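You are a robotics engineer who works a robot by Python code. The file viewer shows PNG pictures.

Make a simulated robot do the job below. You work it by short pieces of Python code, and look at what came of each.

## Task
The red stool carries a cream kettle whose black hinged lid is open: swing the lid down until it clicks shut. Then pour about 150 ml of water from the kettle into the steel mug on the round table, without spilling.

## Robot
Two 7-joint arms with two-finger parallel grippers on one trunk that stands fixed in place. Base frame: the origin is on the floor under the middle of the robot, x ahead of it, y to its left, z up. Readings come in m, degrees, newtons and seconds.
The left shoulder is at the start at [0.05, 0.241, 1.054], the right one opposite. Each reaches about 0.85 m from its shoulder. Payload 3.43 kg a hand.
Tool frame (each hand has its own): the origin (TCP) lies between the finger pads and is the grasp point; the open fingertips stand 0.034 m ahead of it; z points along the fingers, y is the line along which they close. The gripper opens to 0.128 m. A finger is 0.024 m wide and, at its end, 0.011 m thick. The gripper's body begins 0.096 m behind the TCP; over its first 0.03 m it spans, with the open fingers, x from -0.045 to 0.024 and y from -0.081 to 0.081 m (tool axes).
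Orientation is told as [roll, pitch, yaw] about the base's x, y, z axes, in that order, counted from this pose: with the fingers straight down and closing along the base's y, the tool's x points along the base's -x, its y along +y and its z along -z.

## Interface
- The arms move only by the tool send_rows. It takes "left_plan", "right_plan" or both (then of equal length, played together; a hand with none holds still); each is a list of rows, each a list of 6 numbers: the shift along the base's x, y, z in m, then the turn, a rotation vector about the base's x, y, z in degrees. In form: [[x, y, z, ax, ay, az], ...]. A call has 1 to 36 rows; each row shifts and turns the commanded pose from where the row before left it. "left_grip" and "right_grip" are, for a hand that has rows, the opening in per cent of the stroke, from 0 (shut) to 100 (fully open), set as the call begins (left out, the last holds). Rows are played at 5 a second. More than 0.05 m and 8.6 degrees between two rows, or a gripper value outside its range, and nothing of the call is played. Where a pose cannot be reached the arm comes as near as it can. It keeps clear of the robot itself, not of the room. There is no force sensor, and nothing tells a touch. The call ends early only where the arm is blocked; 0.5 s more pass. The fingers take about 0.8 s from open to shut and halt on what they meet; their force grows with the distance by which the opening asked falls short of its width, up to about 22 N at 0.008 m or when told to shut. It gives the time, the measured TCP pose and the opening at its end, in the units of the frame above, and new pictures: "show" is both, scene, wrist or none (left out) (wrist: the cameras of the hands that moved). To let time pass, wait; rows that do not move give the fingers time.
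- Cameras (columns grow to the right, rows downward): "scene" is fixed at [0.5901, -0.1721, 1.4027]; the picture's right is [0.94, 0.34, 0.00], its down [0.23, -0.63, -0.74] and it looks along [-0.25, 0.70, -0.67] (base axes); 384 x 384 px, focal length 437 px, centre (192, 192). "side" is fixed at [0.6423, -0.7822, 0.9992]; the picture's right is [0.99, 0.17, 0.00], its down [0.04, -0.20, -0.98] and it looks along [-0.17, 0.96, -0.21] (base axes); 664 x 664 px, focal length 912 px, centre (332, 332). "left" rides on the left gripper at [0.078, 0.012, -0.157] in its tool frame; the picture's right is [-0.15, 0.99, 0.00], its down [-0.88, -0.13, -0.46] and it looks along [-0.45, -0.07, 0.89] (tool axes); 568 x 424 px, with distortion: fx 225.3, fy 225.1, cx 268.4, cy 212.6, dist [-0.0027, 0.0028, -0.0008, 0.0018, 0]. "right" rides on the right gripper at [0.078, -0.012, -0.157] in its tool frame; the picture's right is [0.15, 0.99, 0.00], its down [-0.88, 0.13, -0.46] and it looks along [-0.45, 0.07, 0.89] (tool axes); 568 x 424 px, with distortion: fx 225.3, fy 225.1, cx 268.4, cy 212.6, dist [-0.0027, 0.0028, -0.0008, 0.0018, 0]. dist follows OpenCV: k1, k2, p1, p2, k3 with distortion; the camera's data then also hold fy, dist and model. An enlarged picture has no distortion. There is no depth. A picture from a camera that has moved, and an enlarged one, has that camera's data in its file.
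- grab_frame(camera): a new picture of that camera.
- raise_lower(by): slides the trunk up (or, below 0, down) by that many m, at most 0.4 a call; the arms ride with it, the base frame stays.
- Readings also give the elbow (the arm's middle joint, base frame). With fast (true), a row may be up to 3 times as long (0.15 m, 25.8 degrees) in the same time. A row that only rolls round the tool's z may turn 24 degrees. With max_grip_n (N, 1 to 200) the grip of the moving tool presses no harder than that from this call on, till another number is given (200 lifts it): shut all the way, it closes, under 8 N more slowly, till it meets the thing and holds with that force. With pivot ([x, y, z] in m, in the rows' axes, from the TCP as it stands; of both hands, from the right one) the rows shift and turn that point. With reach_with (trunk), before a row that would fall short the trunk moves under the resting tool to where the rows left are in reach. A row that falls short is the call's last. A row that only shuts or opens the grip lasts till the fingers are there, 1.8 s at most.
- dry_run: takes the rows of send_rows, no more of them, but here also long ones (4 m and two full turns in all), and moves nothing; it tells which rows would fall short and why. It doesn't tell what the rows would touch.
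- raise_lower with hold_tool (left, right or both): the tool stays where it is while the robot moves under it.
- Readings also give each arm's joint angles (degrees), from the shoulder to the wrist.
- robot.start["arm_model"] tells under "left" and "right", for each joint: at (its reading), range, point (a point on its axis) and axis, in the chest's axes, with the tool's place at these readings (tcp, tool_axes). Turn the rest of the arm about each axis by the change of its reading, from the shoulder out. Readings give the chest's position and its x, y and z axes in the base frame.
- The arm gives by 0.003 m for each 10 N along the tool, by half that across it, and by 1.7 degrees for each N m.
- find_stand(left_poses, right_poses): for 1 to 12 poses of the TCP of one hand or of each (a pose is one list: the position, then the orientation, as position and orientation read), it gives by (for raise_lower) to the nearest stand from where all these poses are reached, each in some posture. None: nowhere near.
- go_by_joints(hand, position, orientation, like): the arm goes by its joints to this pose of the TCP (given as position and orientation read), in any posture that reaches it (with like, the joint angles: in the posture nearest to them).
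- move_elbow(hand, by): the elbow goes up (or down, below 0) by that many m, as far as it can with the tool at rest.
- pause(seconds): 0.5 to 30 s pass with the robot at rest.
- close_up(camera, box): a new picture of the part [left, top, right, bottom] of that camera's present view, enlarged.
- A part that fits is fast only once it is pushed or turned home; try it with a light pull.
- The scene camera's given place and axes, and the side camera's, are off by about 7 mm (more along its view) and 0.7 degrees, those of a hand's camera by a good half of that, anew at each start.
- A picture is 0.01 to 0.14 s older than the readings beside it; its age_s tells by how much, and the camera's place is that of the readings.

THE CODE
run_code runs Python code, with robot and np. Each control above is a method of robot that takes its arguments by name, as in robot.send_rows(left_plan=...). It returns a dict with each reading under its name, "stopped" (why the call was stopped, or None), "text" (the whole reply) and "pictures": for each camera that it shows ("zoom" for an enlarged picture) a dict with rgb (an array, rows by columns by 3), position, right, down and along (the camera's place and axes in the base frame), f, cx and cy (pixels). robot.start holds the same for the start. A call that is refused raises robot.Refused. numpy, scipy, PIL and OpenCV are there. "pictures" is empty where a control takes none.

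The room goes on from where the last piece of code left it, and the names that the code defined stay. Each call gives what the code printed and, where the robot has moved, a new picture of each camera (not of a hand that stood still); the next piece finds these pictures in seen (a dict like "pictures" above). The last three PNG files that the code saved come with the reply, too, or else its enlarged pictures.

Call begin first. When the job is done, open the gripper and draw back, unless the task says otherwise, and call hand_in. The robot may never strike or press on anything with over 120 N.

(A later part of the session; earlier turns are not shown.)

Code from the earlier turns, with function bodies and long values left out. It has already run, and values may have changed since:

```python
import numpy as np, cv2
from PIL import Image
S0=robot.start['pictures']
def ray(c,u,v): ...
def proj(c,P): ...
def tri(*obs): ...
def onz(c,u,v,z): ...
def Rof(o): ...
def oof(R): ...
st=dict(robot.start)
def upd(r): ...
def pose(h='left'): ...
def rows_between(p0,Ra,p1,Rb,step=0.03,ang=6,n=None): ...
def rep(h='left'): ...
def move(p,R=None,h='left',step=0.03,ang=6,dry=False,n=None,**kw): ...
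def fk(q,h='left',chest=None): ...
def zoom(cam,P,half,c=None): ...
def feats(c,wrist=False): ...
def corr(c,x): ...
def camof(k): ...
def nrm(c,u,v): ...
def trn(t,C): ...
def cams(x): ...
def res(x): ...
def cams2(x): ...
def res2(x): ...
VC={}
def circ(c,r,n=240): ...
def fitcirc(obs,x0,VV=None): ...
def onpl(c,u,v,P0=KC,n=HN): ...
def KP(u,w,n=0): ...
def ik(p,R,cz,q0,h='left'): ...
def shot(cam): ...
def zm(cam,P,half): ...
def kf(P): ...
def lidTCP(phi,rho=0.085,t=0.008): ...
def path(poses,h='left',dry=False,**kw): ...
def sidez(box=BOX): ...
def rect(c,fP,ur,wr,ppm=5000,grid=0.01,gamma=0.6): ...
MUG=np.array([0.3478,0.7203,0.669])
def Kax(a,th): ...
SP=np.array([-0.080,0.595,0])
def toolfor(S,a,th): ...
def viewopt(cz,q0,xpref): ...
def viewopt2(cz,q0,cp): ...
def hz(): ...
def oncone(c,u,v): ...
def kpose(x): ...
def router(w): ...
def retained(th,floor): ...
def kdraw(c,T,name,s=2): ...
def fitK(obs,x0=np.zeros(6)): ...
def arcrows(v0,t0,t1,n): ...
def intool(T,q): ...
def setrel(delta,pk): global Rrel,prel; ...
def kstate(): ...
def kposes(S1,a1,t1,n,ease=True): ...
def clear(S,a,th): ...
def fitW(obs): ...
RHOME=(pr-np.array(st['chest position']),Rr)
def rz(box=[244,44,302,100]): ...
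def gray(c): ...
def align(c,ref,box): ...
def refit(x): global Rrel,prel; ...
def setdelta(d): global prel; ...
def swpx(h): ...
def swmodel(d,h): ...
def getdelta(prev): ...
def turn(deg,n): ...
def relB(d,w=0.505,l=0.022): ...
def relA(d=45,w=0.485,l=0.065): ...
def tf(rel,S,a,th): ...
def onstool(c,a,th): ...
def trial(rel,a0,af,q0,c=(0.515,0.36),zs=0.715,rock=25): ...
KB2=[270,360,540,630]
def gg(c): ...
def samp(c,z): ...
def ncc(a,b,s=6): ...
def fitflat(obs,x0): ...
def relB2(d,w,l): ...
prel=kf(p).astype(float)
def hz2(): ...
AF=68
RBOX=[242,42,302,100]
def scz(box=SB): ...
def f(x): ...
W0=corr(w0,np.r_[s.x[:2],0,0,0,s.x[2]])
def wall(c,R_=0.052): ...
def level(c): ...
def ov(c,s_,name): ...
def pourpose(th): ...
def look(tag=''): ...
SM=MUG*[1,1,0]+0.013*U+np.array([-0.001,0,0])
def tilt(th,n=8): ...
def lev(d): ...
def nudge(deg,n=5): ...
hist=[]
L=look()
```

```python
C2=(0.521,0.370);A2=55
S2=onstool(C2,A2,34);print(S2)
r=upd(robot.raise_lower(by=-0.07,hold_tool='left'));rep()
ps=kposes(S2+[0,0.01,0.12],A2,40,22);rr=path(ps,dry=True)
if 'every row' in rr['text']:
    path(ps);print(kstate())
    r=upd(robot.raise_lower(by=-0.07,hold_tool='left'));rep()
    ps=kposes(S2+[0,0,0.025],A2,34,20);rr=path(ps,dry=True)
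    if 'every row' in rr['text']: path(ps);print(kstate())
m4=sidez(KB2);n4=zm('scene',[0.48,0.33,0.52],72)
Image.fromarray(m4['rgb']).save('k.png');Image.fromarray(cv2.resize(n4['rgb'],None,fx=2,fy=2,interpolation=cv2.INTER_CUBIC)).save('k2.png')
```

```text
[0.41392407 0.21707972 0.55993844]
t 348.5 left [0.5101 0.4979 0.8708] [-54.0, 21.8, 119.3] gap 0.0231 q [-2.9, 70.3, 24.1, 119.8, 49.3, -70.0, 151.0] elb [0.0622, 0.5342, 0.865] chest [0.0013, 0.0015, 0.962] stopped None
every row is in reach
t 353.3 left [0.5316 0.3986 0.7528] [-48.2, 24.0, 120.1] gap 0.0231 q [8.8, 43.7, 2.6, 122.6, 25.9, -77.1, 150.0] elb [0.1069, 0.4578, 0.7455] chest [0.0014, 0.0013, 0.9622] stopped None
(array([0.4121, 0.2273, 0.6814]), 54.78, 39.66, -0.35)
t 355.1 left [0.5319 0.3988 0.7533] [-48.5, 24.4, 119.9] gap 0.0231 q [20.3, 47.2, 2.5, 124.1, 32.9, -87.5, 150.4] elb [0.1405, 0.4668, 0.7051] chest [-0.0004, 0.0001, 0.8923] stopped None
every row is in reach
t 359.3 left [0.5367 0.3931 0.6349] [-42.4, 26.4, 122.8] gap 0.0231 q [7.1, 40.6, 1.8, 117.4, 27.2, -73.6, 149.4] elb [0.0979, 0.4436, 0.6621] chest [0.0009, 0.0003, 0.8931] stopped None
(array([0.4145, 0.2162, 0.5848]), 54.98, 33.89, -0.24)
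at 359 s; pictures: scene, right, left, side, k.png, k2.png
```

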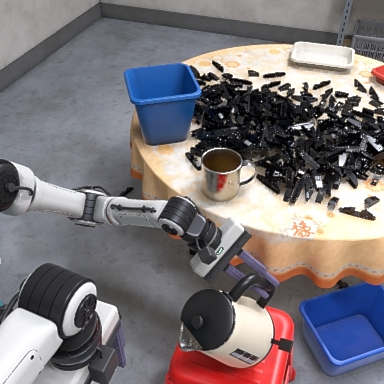

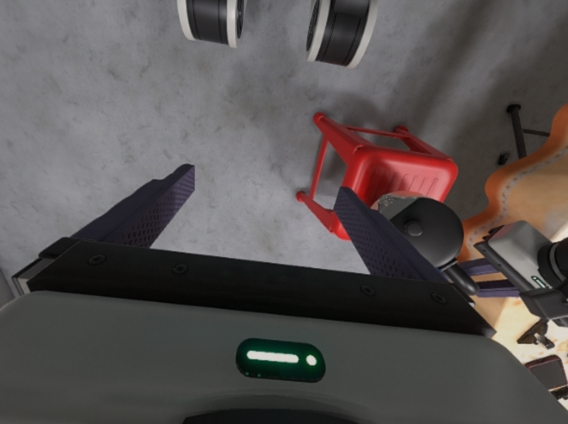

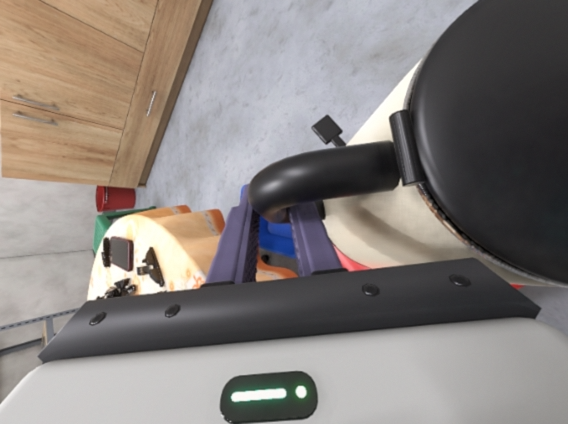

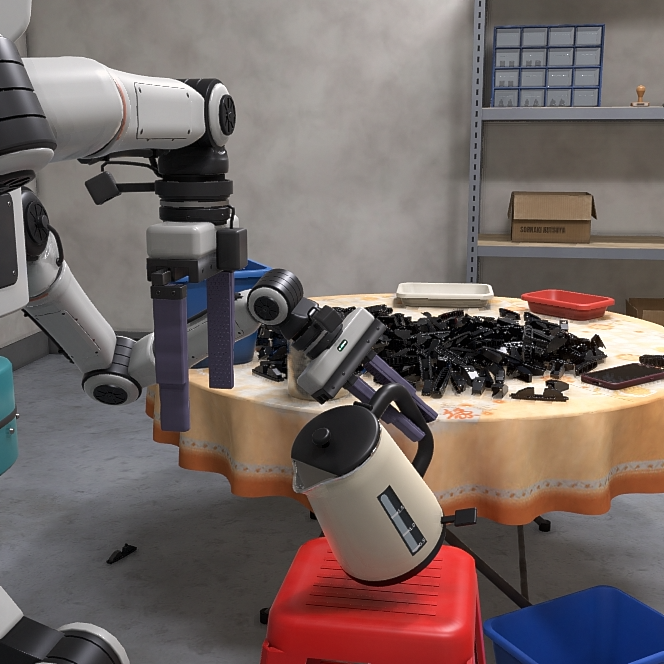

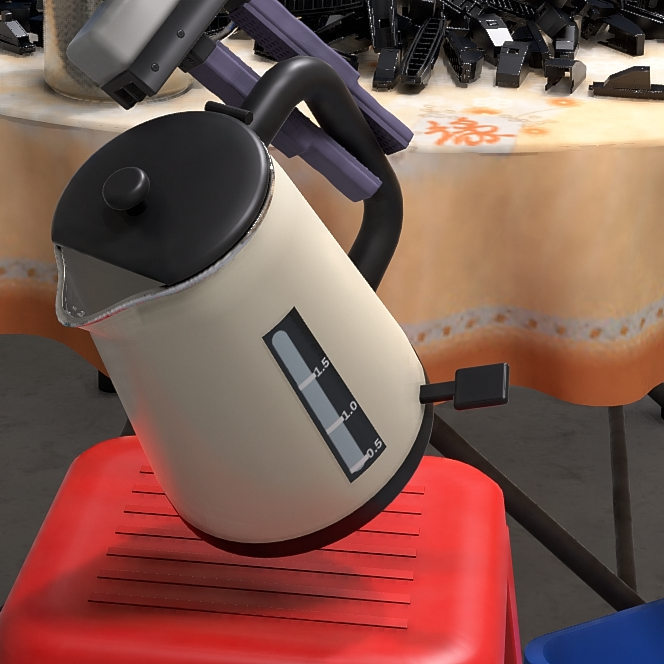

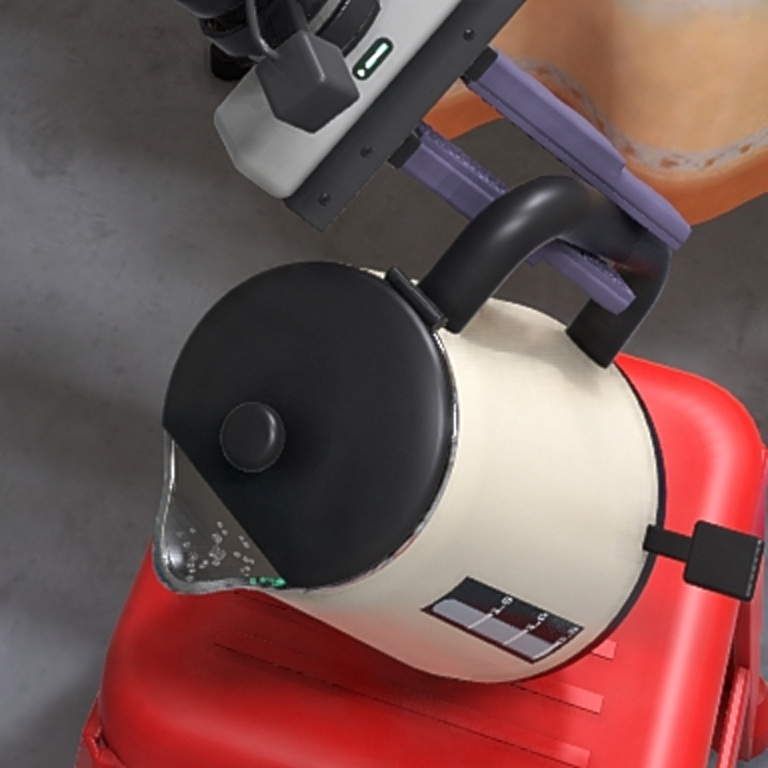

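```python
Fm={'spout':(66,323),'g_tl':(262,338),'g_tr':(294,306),'g_bl':(350,483),'g_br':(387,446),'knob':(121,188),'sw':(481,384)}
Gm={'spout':(82,290),'g_tl':(210,304.5),'g_tr':(234,288),'g_bl':(265.5,331.5),'g_br':(292.5,314),'knob':(125,218),'sw':(361,279)}
xf=fitW([(m4,Fm),(n4,Gm)])
refit(xf*np.array([1,1,1,0,1,0]));print('prel',prel.round(4))
S,a_,t_,_=kstate();K=Kax(a_,t_);Ed=S+K@(np.array([-0.076,0.403,0])-SP);print('edge',Ed)
path(kposes(S-[0,0,Ed[2]-0.403],a_,t_,14))
S,a_,t_,_=kstate();K=Kax(a_,t_);Ed=S+K@(np.array([-0.076,0.403,0])-SP);print('edge',Ed,t_);Ed[2]=0.403
ps=[]
for s_ in np.linspace(0,1,33)[1:]:
    th=t_*(0.5+0.5*np.cos(np.pi*s_));ps.append(toolfor(Ed+Kax(a_,th)@(SP-np.array([-0.076,0.403,0])),a_,th))
rr=path(ps,dry=True)
if 'every row' in rr['text']:
    path(ps[:16]);print(kstate());path(ps[16:]);print(kstate())
m5=sidez(KB2);g6=hz2()
```

```text
dS [ 0.0041  0.0034 -0.0017] dyaw,dtilt,droll [ 0.23 -0.08  0.87] rms 1.45 S [0.4186 0.2196 0.5831] tilt 33.81
refit (array([0.4186, 0.2196, 0.5831]), 54.98, 33.81, 0.0)
prel [ 0.1232  0.5212 -0.0028]
edge [0.48181676 0.30981585 0.42579539]
t 362.2 left [0.5358 0.3945 0.6126] [-42.4, 26.4, 122.8] gap 0.0231 q [4.7, 39.5, 1.3, 115.8, 25.4, -69.9, 149.1] elb [0.0905, 0.4407, 0.6556] chest [0.0009, 0.0003, 0.8926] stopped None
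edge [0.48091676 0.31121585 0.40349539] 33.81
every row is in reach
t 365.7 left [0.5693 0.4389 0.5748] [-23.9, 31.7, 131.8] gap 0.0233 q [16.1, 41.1, 2.4, 92.2, 46.7, -70.8, 138.2] elb [0.1338, 0.447, 0.6733] chest [-0.0007, -0.0007, 0.8907] stopped None
(array([0.4476, 0.2606, 0.5866]), 54.94, 16.82, 0.1)
t 369.0 left [0.5922 0.4775 0.5225] [-4.6, 33.8, 142.3] gap 0.023 q [32.4, 38.7, 0.1, 59.2, 57.8, -74.5, 122.8] elb [0.1962, 0.4362, 0.7006] chest [-0.0009, -0.0008, 0.8908] stopped None
(array([0.4775, 0.309 , 0.5946]), 54.93, 0.48, -0.07)
at 369 s; pictures: scene, left, side, 416_zoom.png, 417_zoom.png
```

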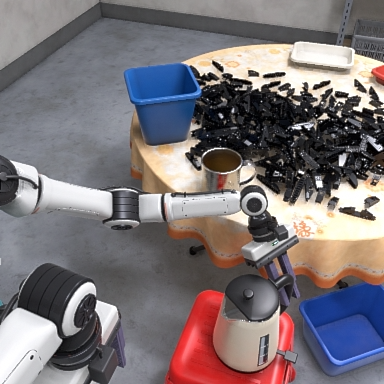

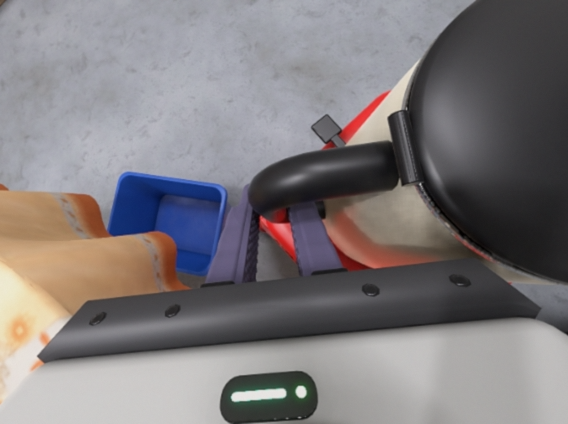

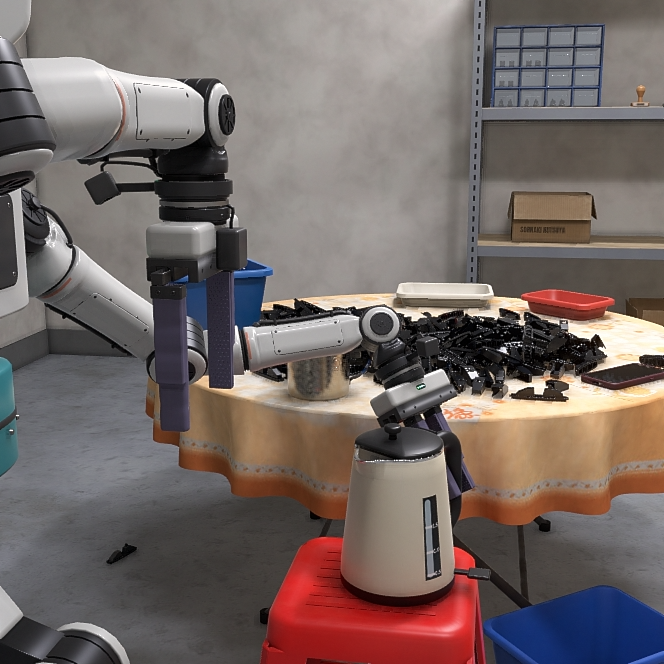

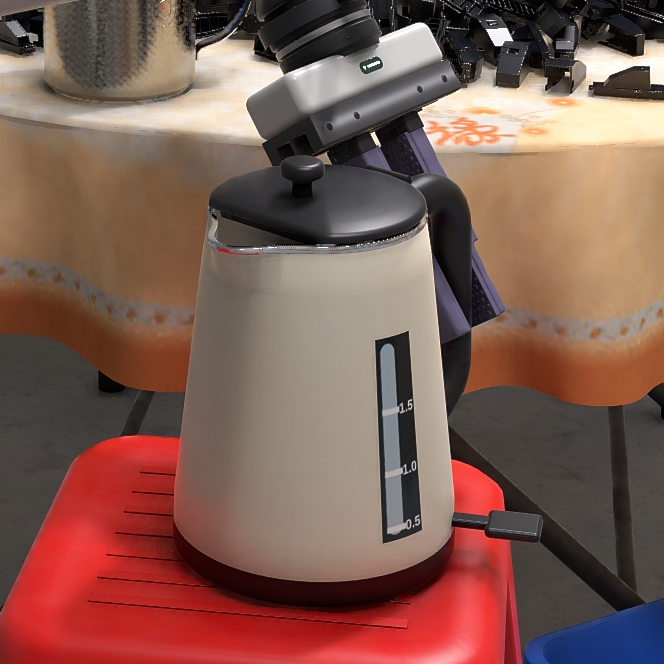

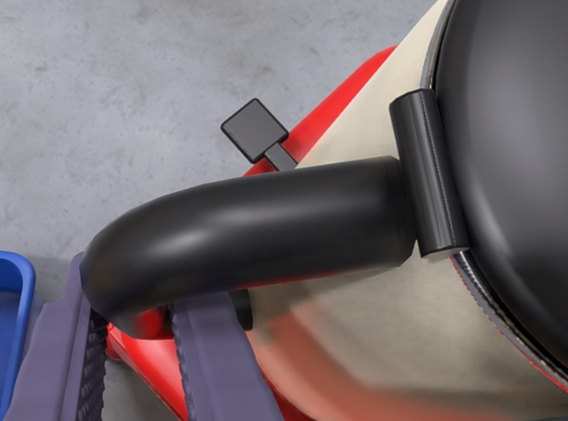

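```python
r=upd(robot.send_rows(left_plan=[[0]*6]*3,left_grip=23))
r=upd(robot.send_rows(left_plan=[[0]*6]*3,left_grip=31));rep()
m6=sidez(KB2)
p,R=pose()
move(p-0.04*R[:,2],R,step=0.006)
move(p-0.10*R[:,2]+[0,0,0.01],R,step=0.012)
p,R=pose()
move(p+[-0.02,-0.02,0.10],R,step=0.02)
m7=sidez(KB2);print(align(m7,m6,(190,300,430,590))[1],align(m7,m5,(190,300,430,590))[1])
n7=zm('scene',[0.53,0.38,0.52],65)
Image.fromarray(m7['rgb']).save('k.png');Image.fromarray(cv2.resize(n7['rgb'],None,fx=2,fy=2,interpolation=cv2.INTER_CUBIC)).save('k2.png')
```

```text
t 372.0 left [0.5937 0.4775 0.5205] [-4.6, 33.8, 142.3] gap 0.0399 q [32.5, 38.5, 0.1, 58.6, 57.8, -74.2, 122.4] elb [0.196, 0.4372, 0.6952] chest [0.0005, 0.0004, 0.8905] stopped None
t 373.7 left [0.5719 0.4891 0.5536] [-4.7, 33.9, 142.1] gap 0.0399 q [29.2, 42.7, 2.0, 66.1, 60.8, -78.1, 125.9] elb [0.1788, 0.4545, 0.7022] chest [0.0004, 0.0004, 0.8909] stopped None
t 375.4 left [0.5456 0.5038 0.6119] [-4.2, 33.7, 142.7] gap 0.0399 q [27.5, 48.1, 6.4, 74.0, 64.3, -86.2, 130.3] elb [0.1625, 0.4725, 0.7211] chest [0.0005, 0.0004, 0.8908] stopped None
t 377.0 left [0.5259 0.4869 0.7136] [-4.3, 33.7, 142.7] gap 0.0399 q [32.8, 52.5, 8.1, 85.2, 67.5, -98.2, 141.4] elb [0.1677, 0.4878, 0.7457] chest [0.0005, 0.0004, 0.8908] stopped None
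(0.0, 0.0, 1.0) (-1.03, 0.35, 0.99)
at 377 s; pictures: scene, left, side, k.png, k2.png
```

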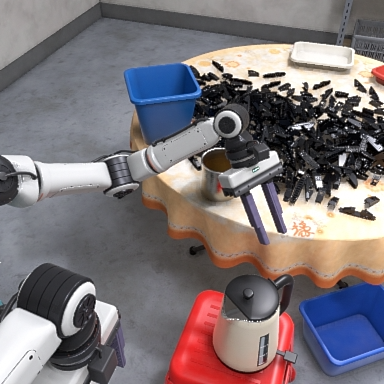

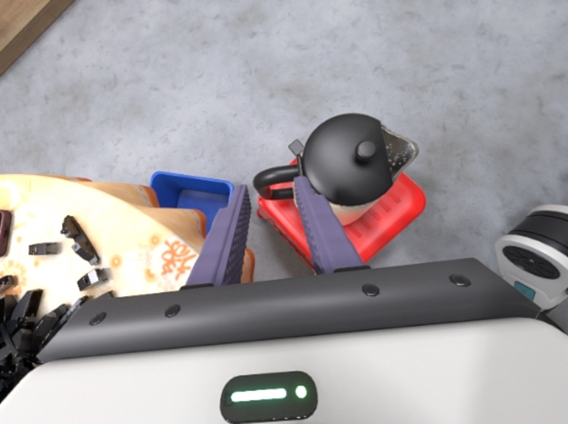

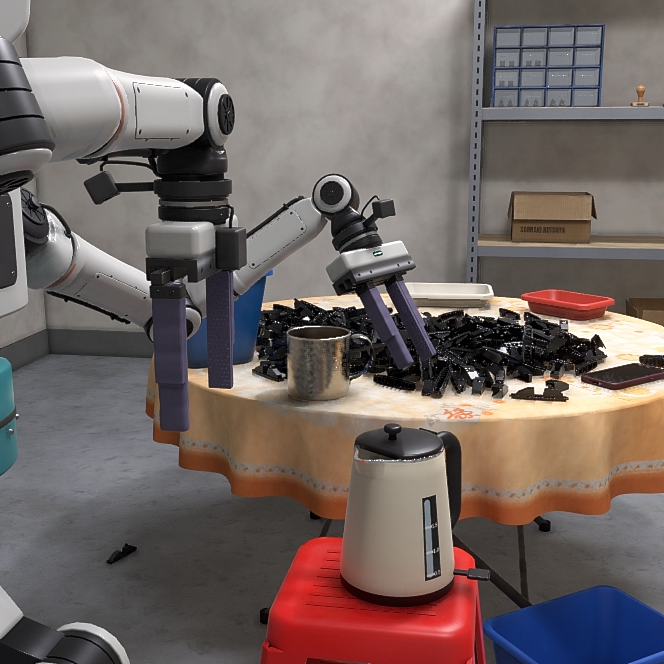

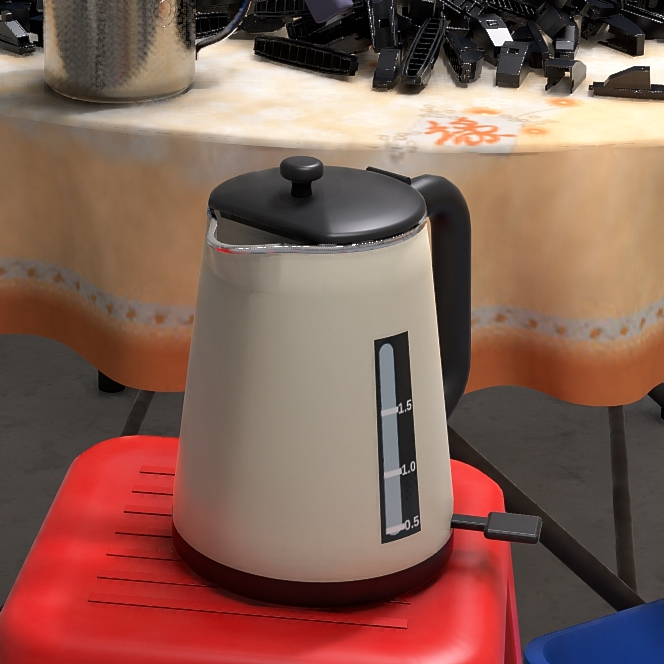

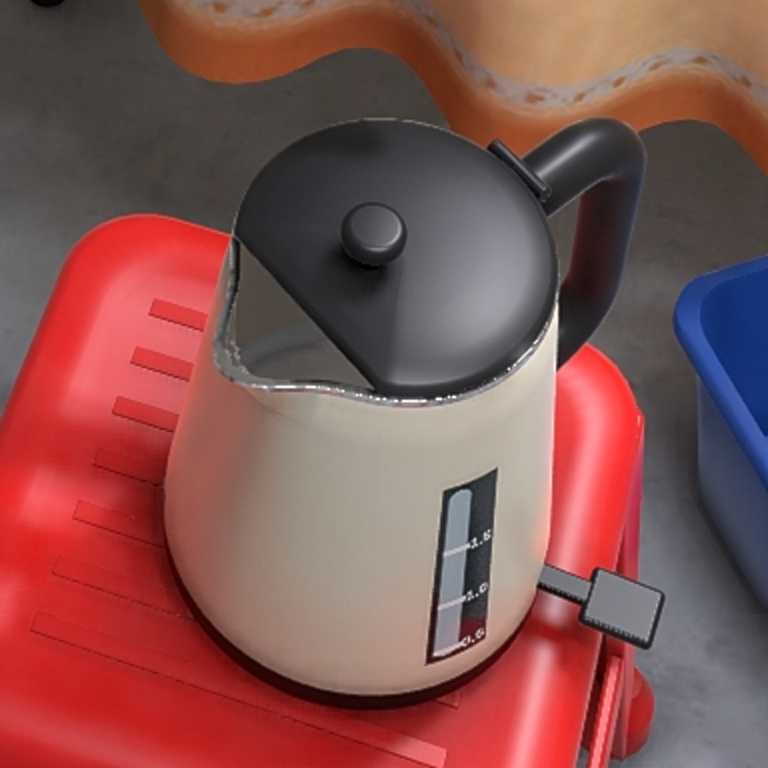

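```python
F7={'spout':(212,245),'g_tl':(374,339),'g_tr':(408,331),'g_bl':(381,544),'g_br':(421,533),'knob':(301,162),'sw':(515,522)}
G7={'spout':(112,188),'g_tl':(221.5,244),'g_tr':(249,233.5),'g_bl':(212.5,332),'g_br':(243.5,325),'knob':(187,115),'sw':(311,302)}
x2=fitflat([(m7,F7),(n7,G7)],[0.52,0.37,55])
print('knob z',tri((m7,*F7['knob']),(n7,*G7['knob'])),'switch z',tri((m7,*F7['sw']),(n7,*G7['sw'])))
r=upd(robot.raise_lower(by=0.10));rep()
move((0.47,0.52,0.82),Rof([0,10,70]),step=0.025,ang=6,left_grip=100)
fv=[]
for P_,o in [((0.42,0.66,0.81),[10,0,10]),((0.41,0.58,0.83),[22,0,5])]:
    rr=move(P_,Rof(o),dry=True)
    if 'every row' in rr['text']:
        move(P_,Rof(o),step=0.025);fv.append((shot('left'),zm('left',MUG-[0,0,0.03],60)))
for i,x in enumerate(fv):
    im=cv2.resize(np.ascontiguousarray(x[1]['rgb']),None,fx=2,fy=2,interpolation=cv2.INTER_CUBIC);Image.fromarray((255*(im/255.)**0.7).astype(np.uint8)).save(f'f{i}.png')
```

```text
[ 0.5239  0.3739 54.8537] 1.41
knob z (array([0.5168, 0.3636, 0.6259]), [0.0004, 0.0004]) switch z (array([0.6354, 0.3668, 0.4254]), [0.0005, 0.0005])
t 378.8 left [0.5244 0.4845 0.8131] [-4.2, 33.7, 142.7] gap 0.0399 q [32.7, 53.3, 7.4, 85.1, 68.4, -97.6, 141.6] elb [0.1662, 0.4881, 0.8457] chest [-0.0005, 0.0004, 0.9916] stopped None
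t 381.8 left [0.4722 0.5199 0.8197] [0.0, 10.2, 70.2] gap 0.1277 q [75.5, 63.0, -51.7, 62.2, 81.5, -113.1, 67.6] elb [0.1986, 0.5104, 0.9611] chest [-0.0014, 0.0001, 0.988] stopped None
every row is in reach
t 384.5 left [0.42   0.6602 0.81  ] [10.1, 0.0, 9.8] gap 0.1277 q [74.3, 75.0, -57.0, 65.0, 68.2, -103.5, -5.5] elb [0.1437, 0.5369, 0.9721] chest [-0.0013, -0.0, 0.988] stopped None
every row is in reach
t 385.9 left [0.4089 0.5799 0.8303] [21.7, -0.2, 4.9] gap 0.1277 q [72.5, 78.4, -58.8, 93.1, 65.2, -109.7, 12.0] elb [0.1281, 0.5394, 0.9772] chest [-0.0, 0.0003, 0.9902] stopped None
at 386 s; pictures: scene, right, left, side, f0.png, f1.png
```

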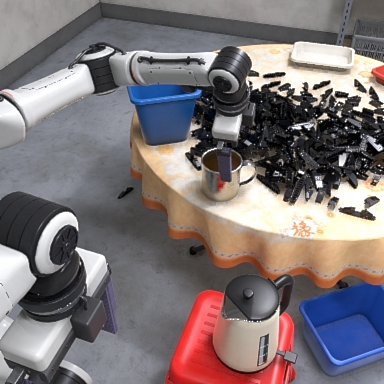

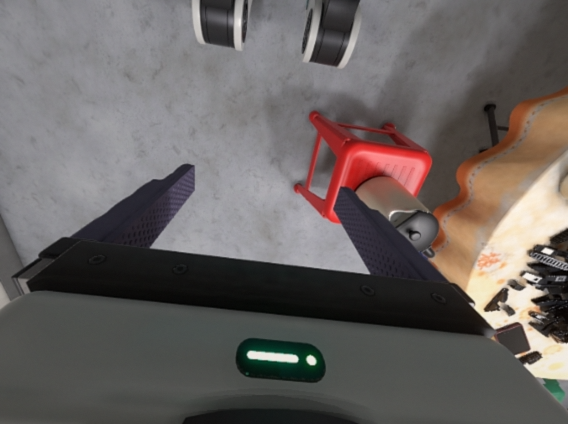

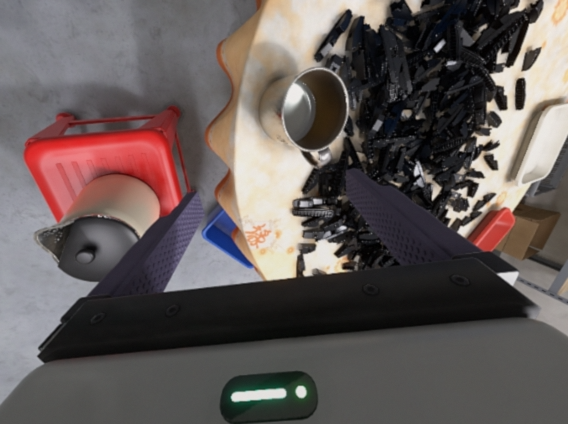

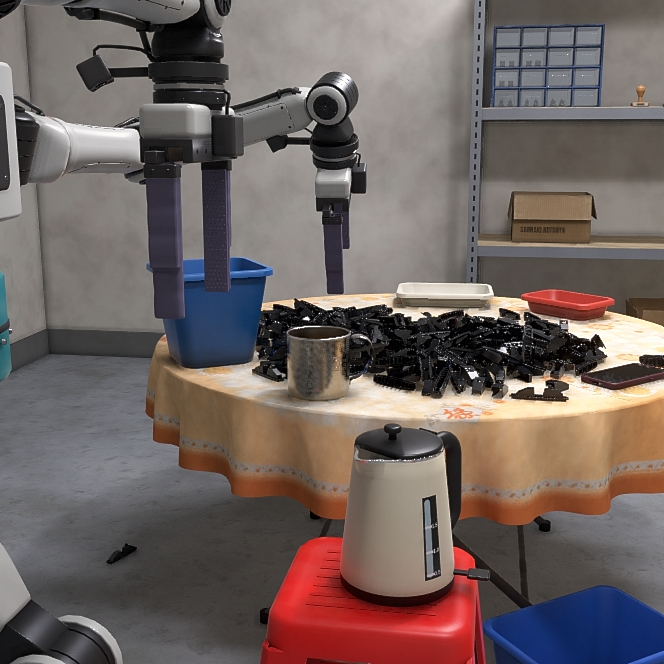

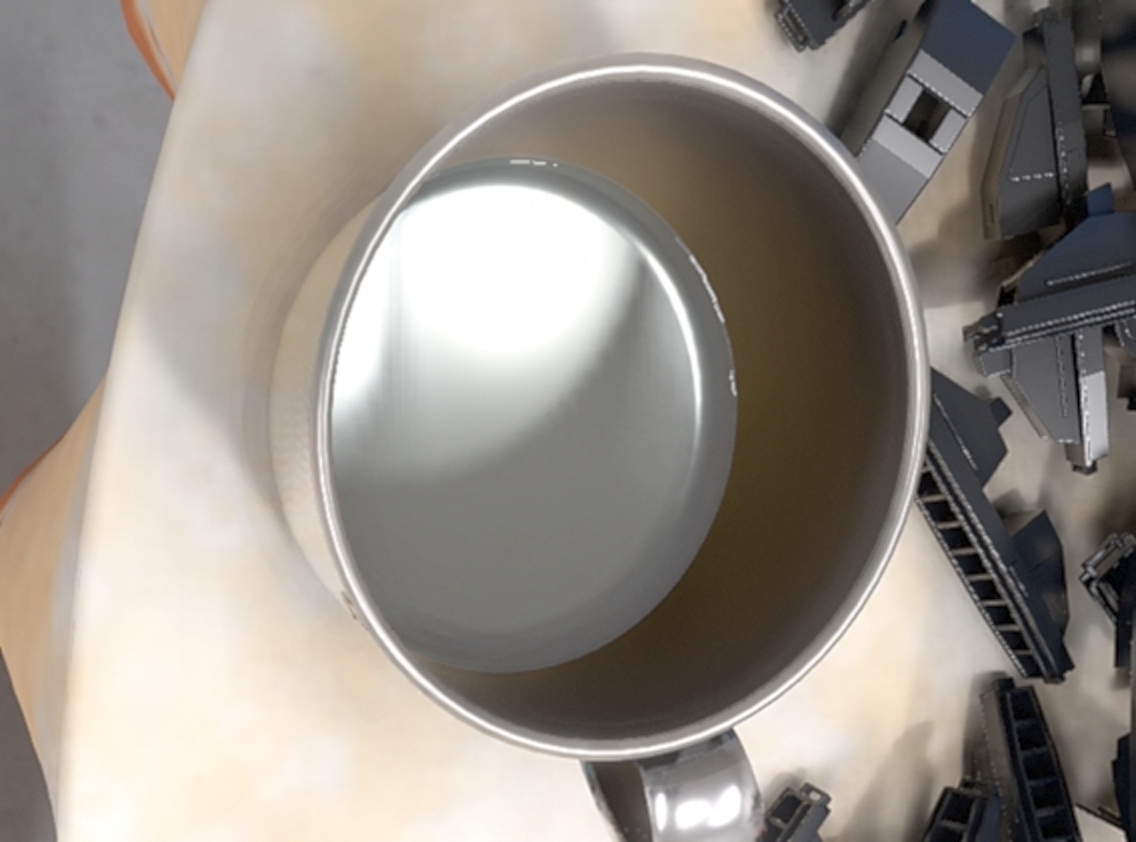

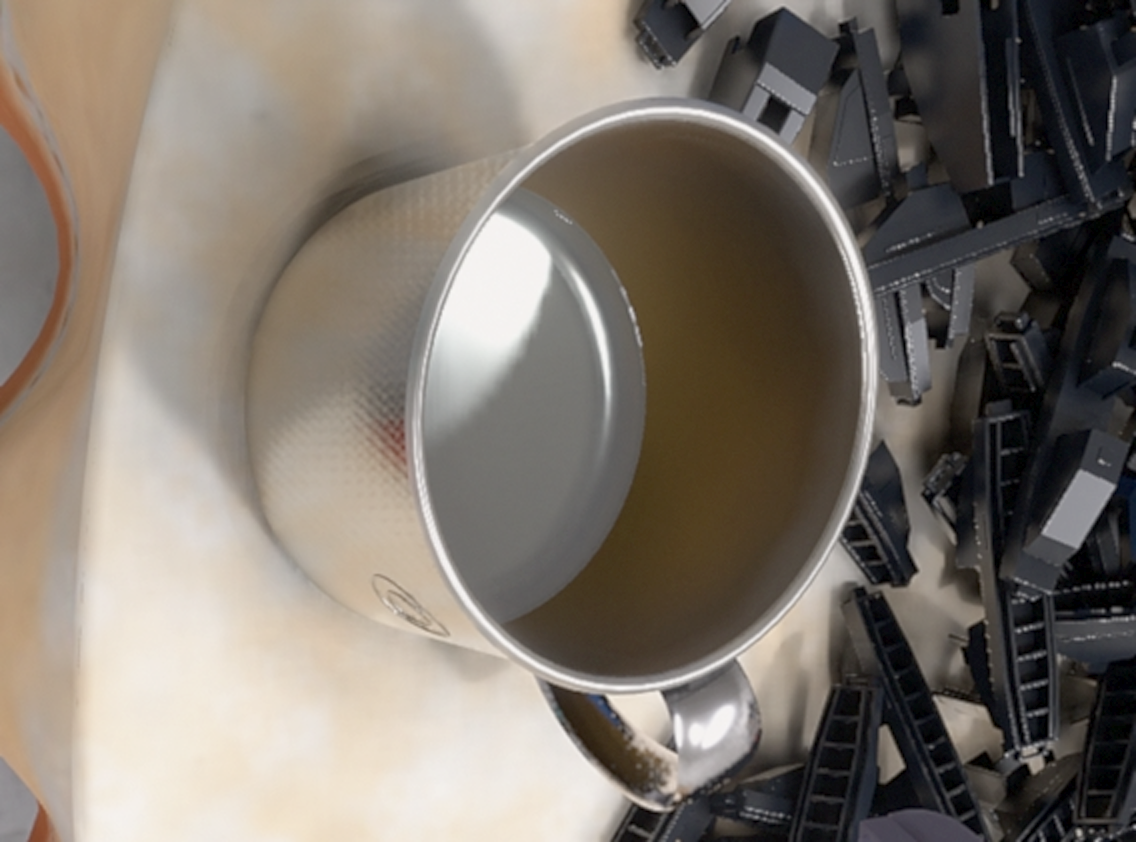

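```python
VV={'a':fv[0][1],'b':fv[1][1],'Z4':VC['Z4'],'Z5':VC['Z5']}
H2=lambda L:[(x/2,y/2) for x,y in L]
print('rim outer',fitcirc({'a':H2([(311,430),(930,380),(650,54),(605,762)]),'b':H2([(407,420),(880,365),(660,97),(625,695)])},[0.348,0.72,0.668,0.056],VV))
print('water',fitcirc({'a':H2([(737,400),(530,156),(500,673),(680,236),(660,600),(440,172),(420,660)]),'b':H2([(645,385),(575,222),(600,545),(520,186),(505,624),(627,298)])},[0.348,0.72,0.581,0.052],VV))
r=move((0.34,0.40,0.90),Rof([0,0,0]),step=0.025)
r=upd(robot.raise_lower(by=1.053-st['chest position'][2]));rep();rep('right')
fs=robot.grab_frame(camera='side')['pictures']['side'];fc=robot.grab_frame(camera='scene')['pictures']['scene']
D=lambda a,b:np.clip(np.abs(a['rgb'].astype(int)-b['rgb'].astype(int))*3,0,255).astype(np.uint8)
Image.fromarray(np.hstack([D(fs,S0['side']),cv2.resize(D(fc,S0['scene']),(664,664))])).save('d.png')
```

```text
rim outer (array([0.3497, 0.7206, 0.6679, 0.0567]), array([0.2, 0.4, 2. , 1.5, 0.1, 0.5, 1.9, 1.7]))
water (array([0.3501, 0.72  , 0.5821, 0.0528]), array([0.2, 1.4, 1. , 0.7, 0.2, 1.7, 1.9, 0.2, 1.5, 1.7, 2.5, 1.9, 0.7]))
t 388.2 left [0.3397 0.3991 0.8987] [0.3, -0.2, 0.2] gap 0.1277 q [85.7, 81.7, -57.5, 116.3, 102.3, -115.5, 37.3] elb [0.1127, 0.5434, 1.0031] chest [-0.0003, -0.0007, 0.9966] stopped None
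t 389.2 left [0.3395 0.3992 0.9547] [0.3, -0.1, 0.2] gap 0.1277 q [89.3, 81.8, -61.4, 116.1, 102.6, -114.9, 37.1] elb [0.113, 0.5459, 1.0624] chest [-0.0004, 0.0002, 1.0528] stopped None
t 389.2 right [0.3718 0.0118 0.9379] [0.2, 0.4, 0.0] gap 0.128 q [112.6, 12.0, -92.0, 98.7, -67.5, 89.3, -93.8] elb [0.3341, -0.2875, 1.1698] chest [-0.0004, 0.0002, 1.0528] stopped None
at 389 s; pictures: scene, right, left, side, d.png
```

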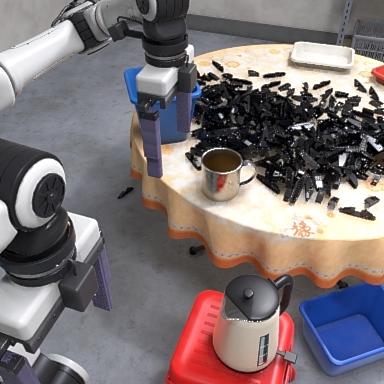

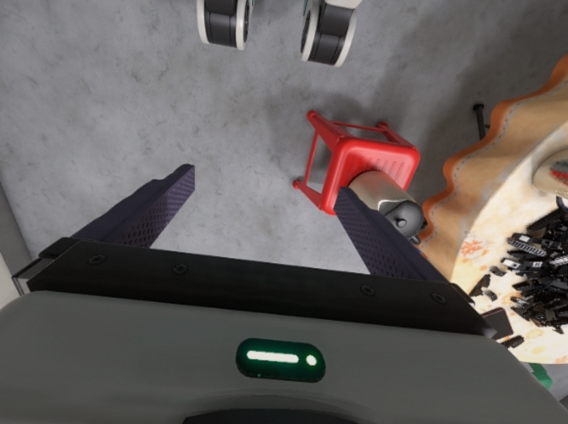

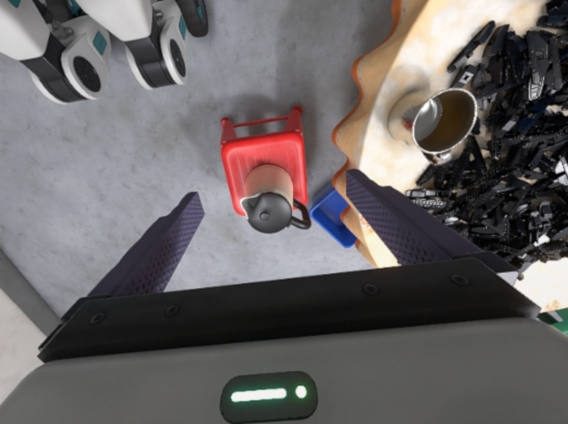

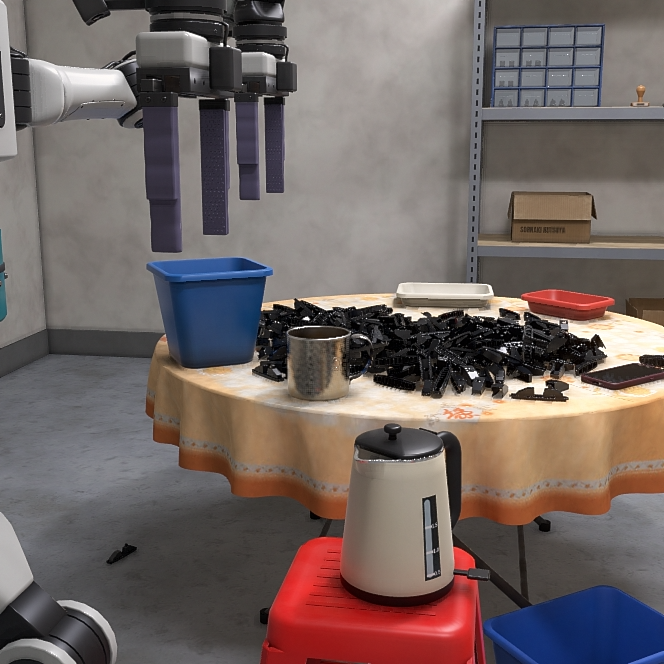

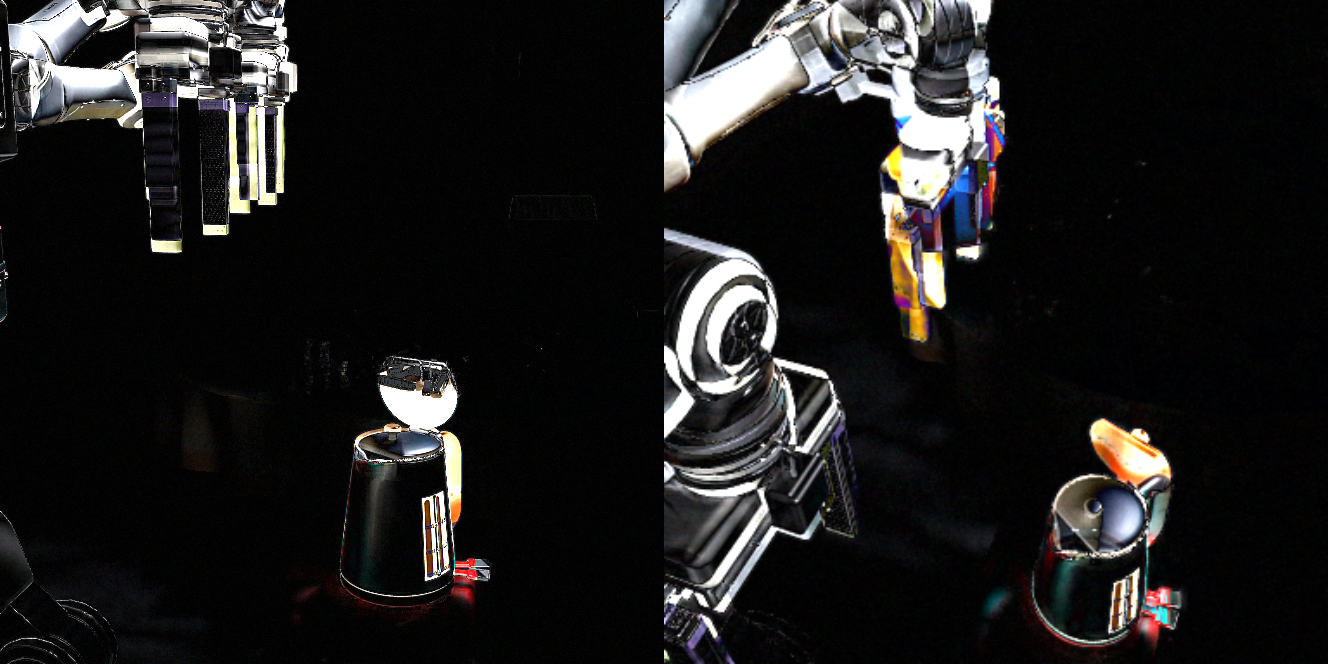

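Request:
hand_in()

```text
Handed in.
```

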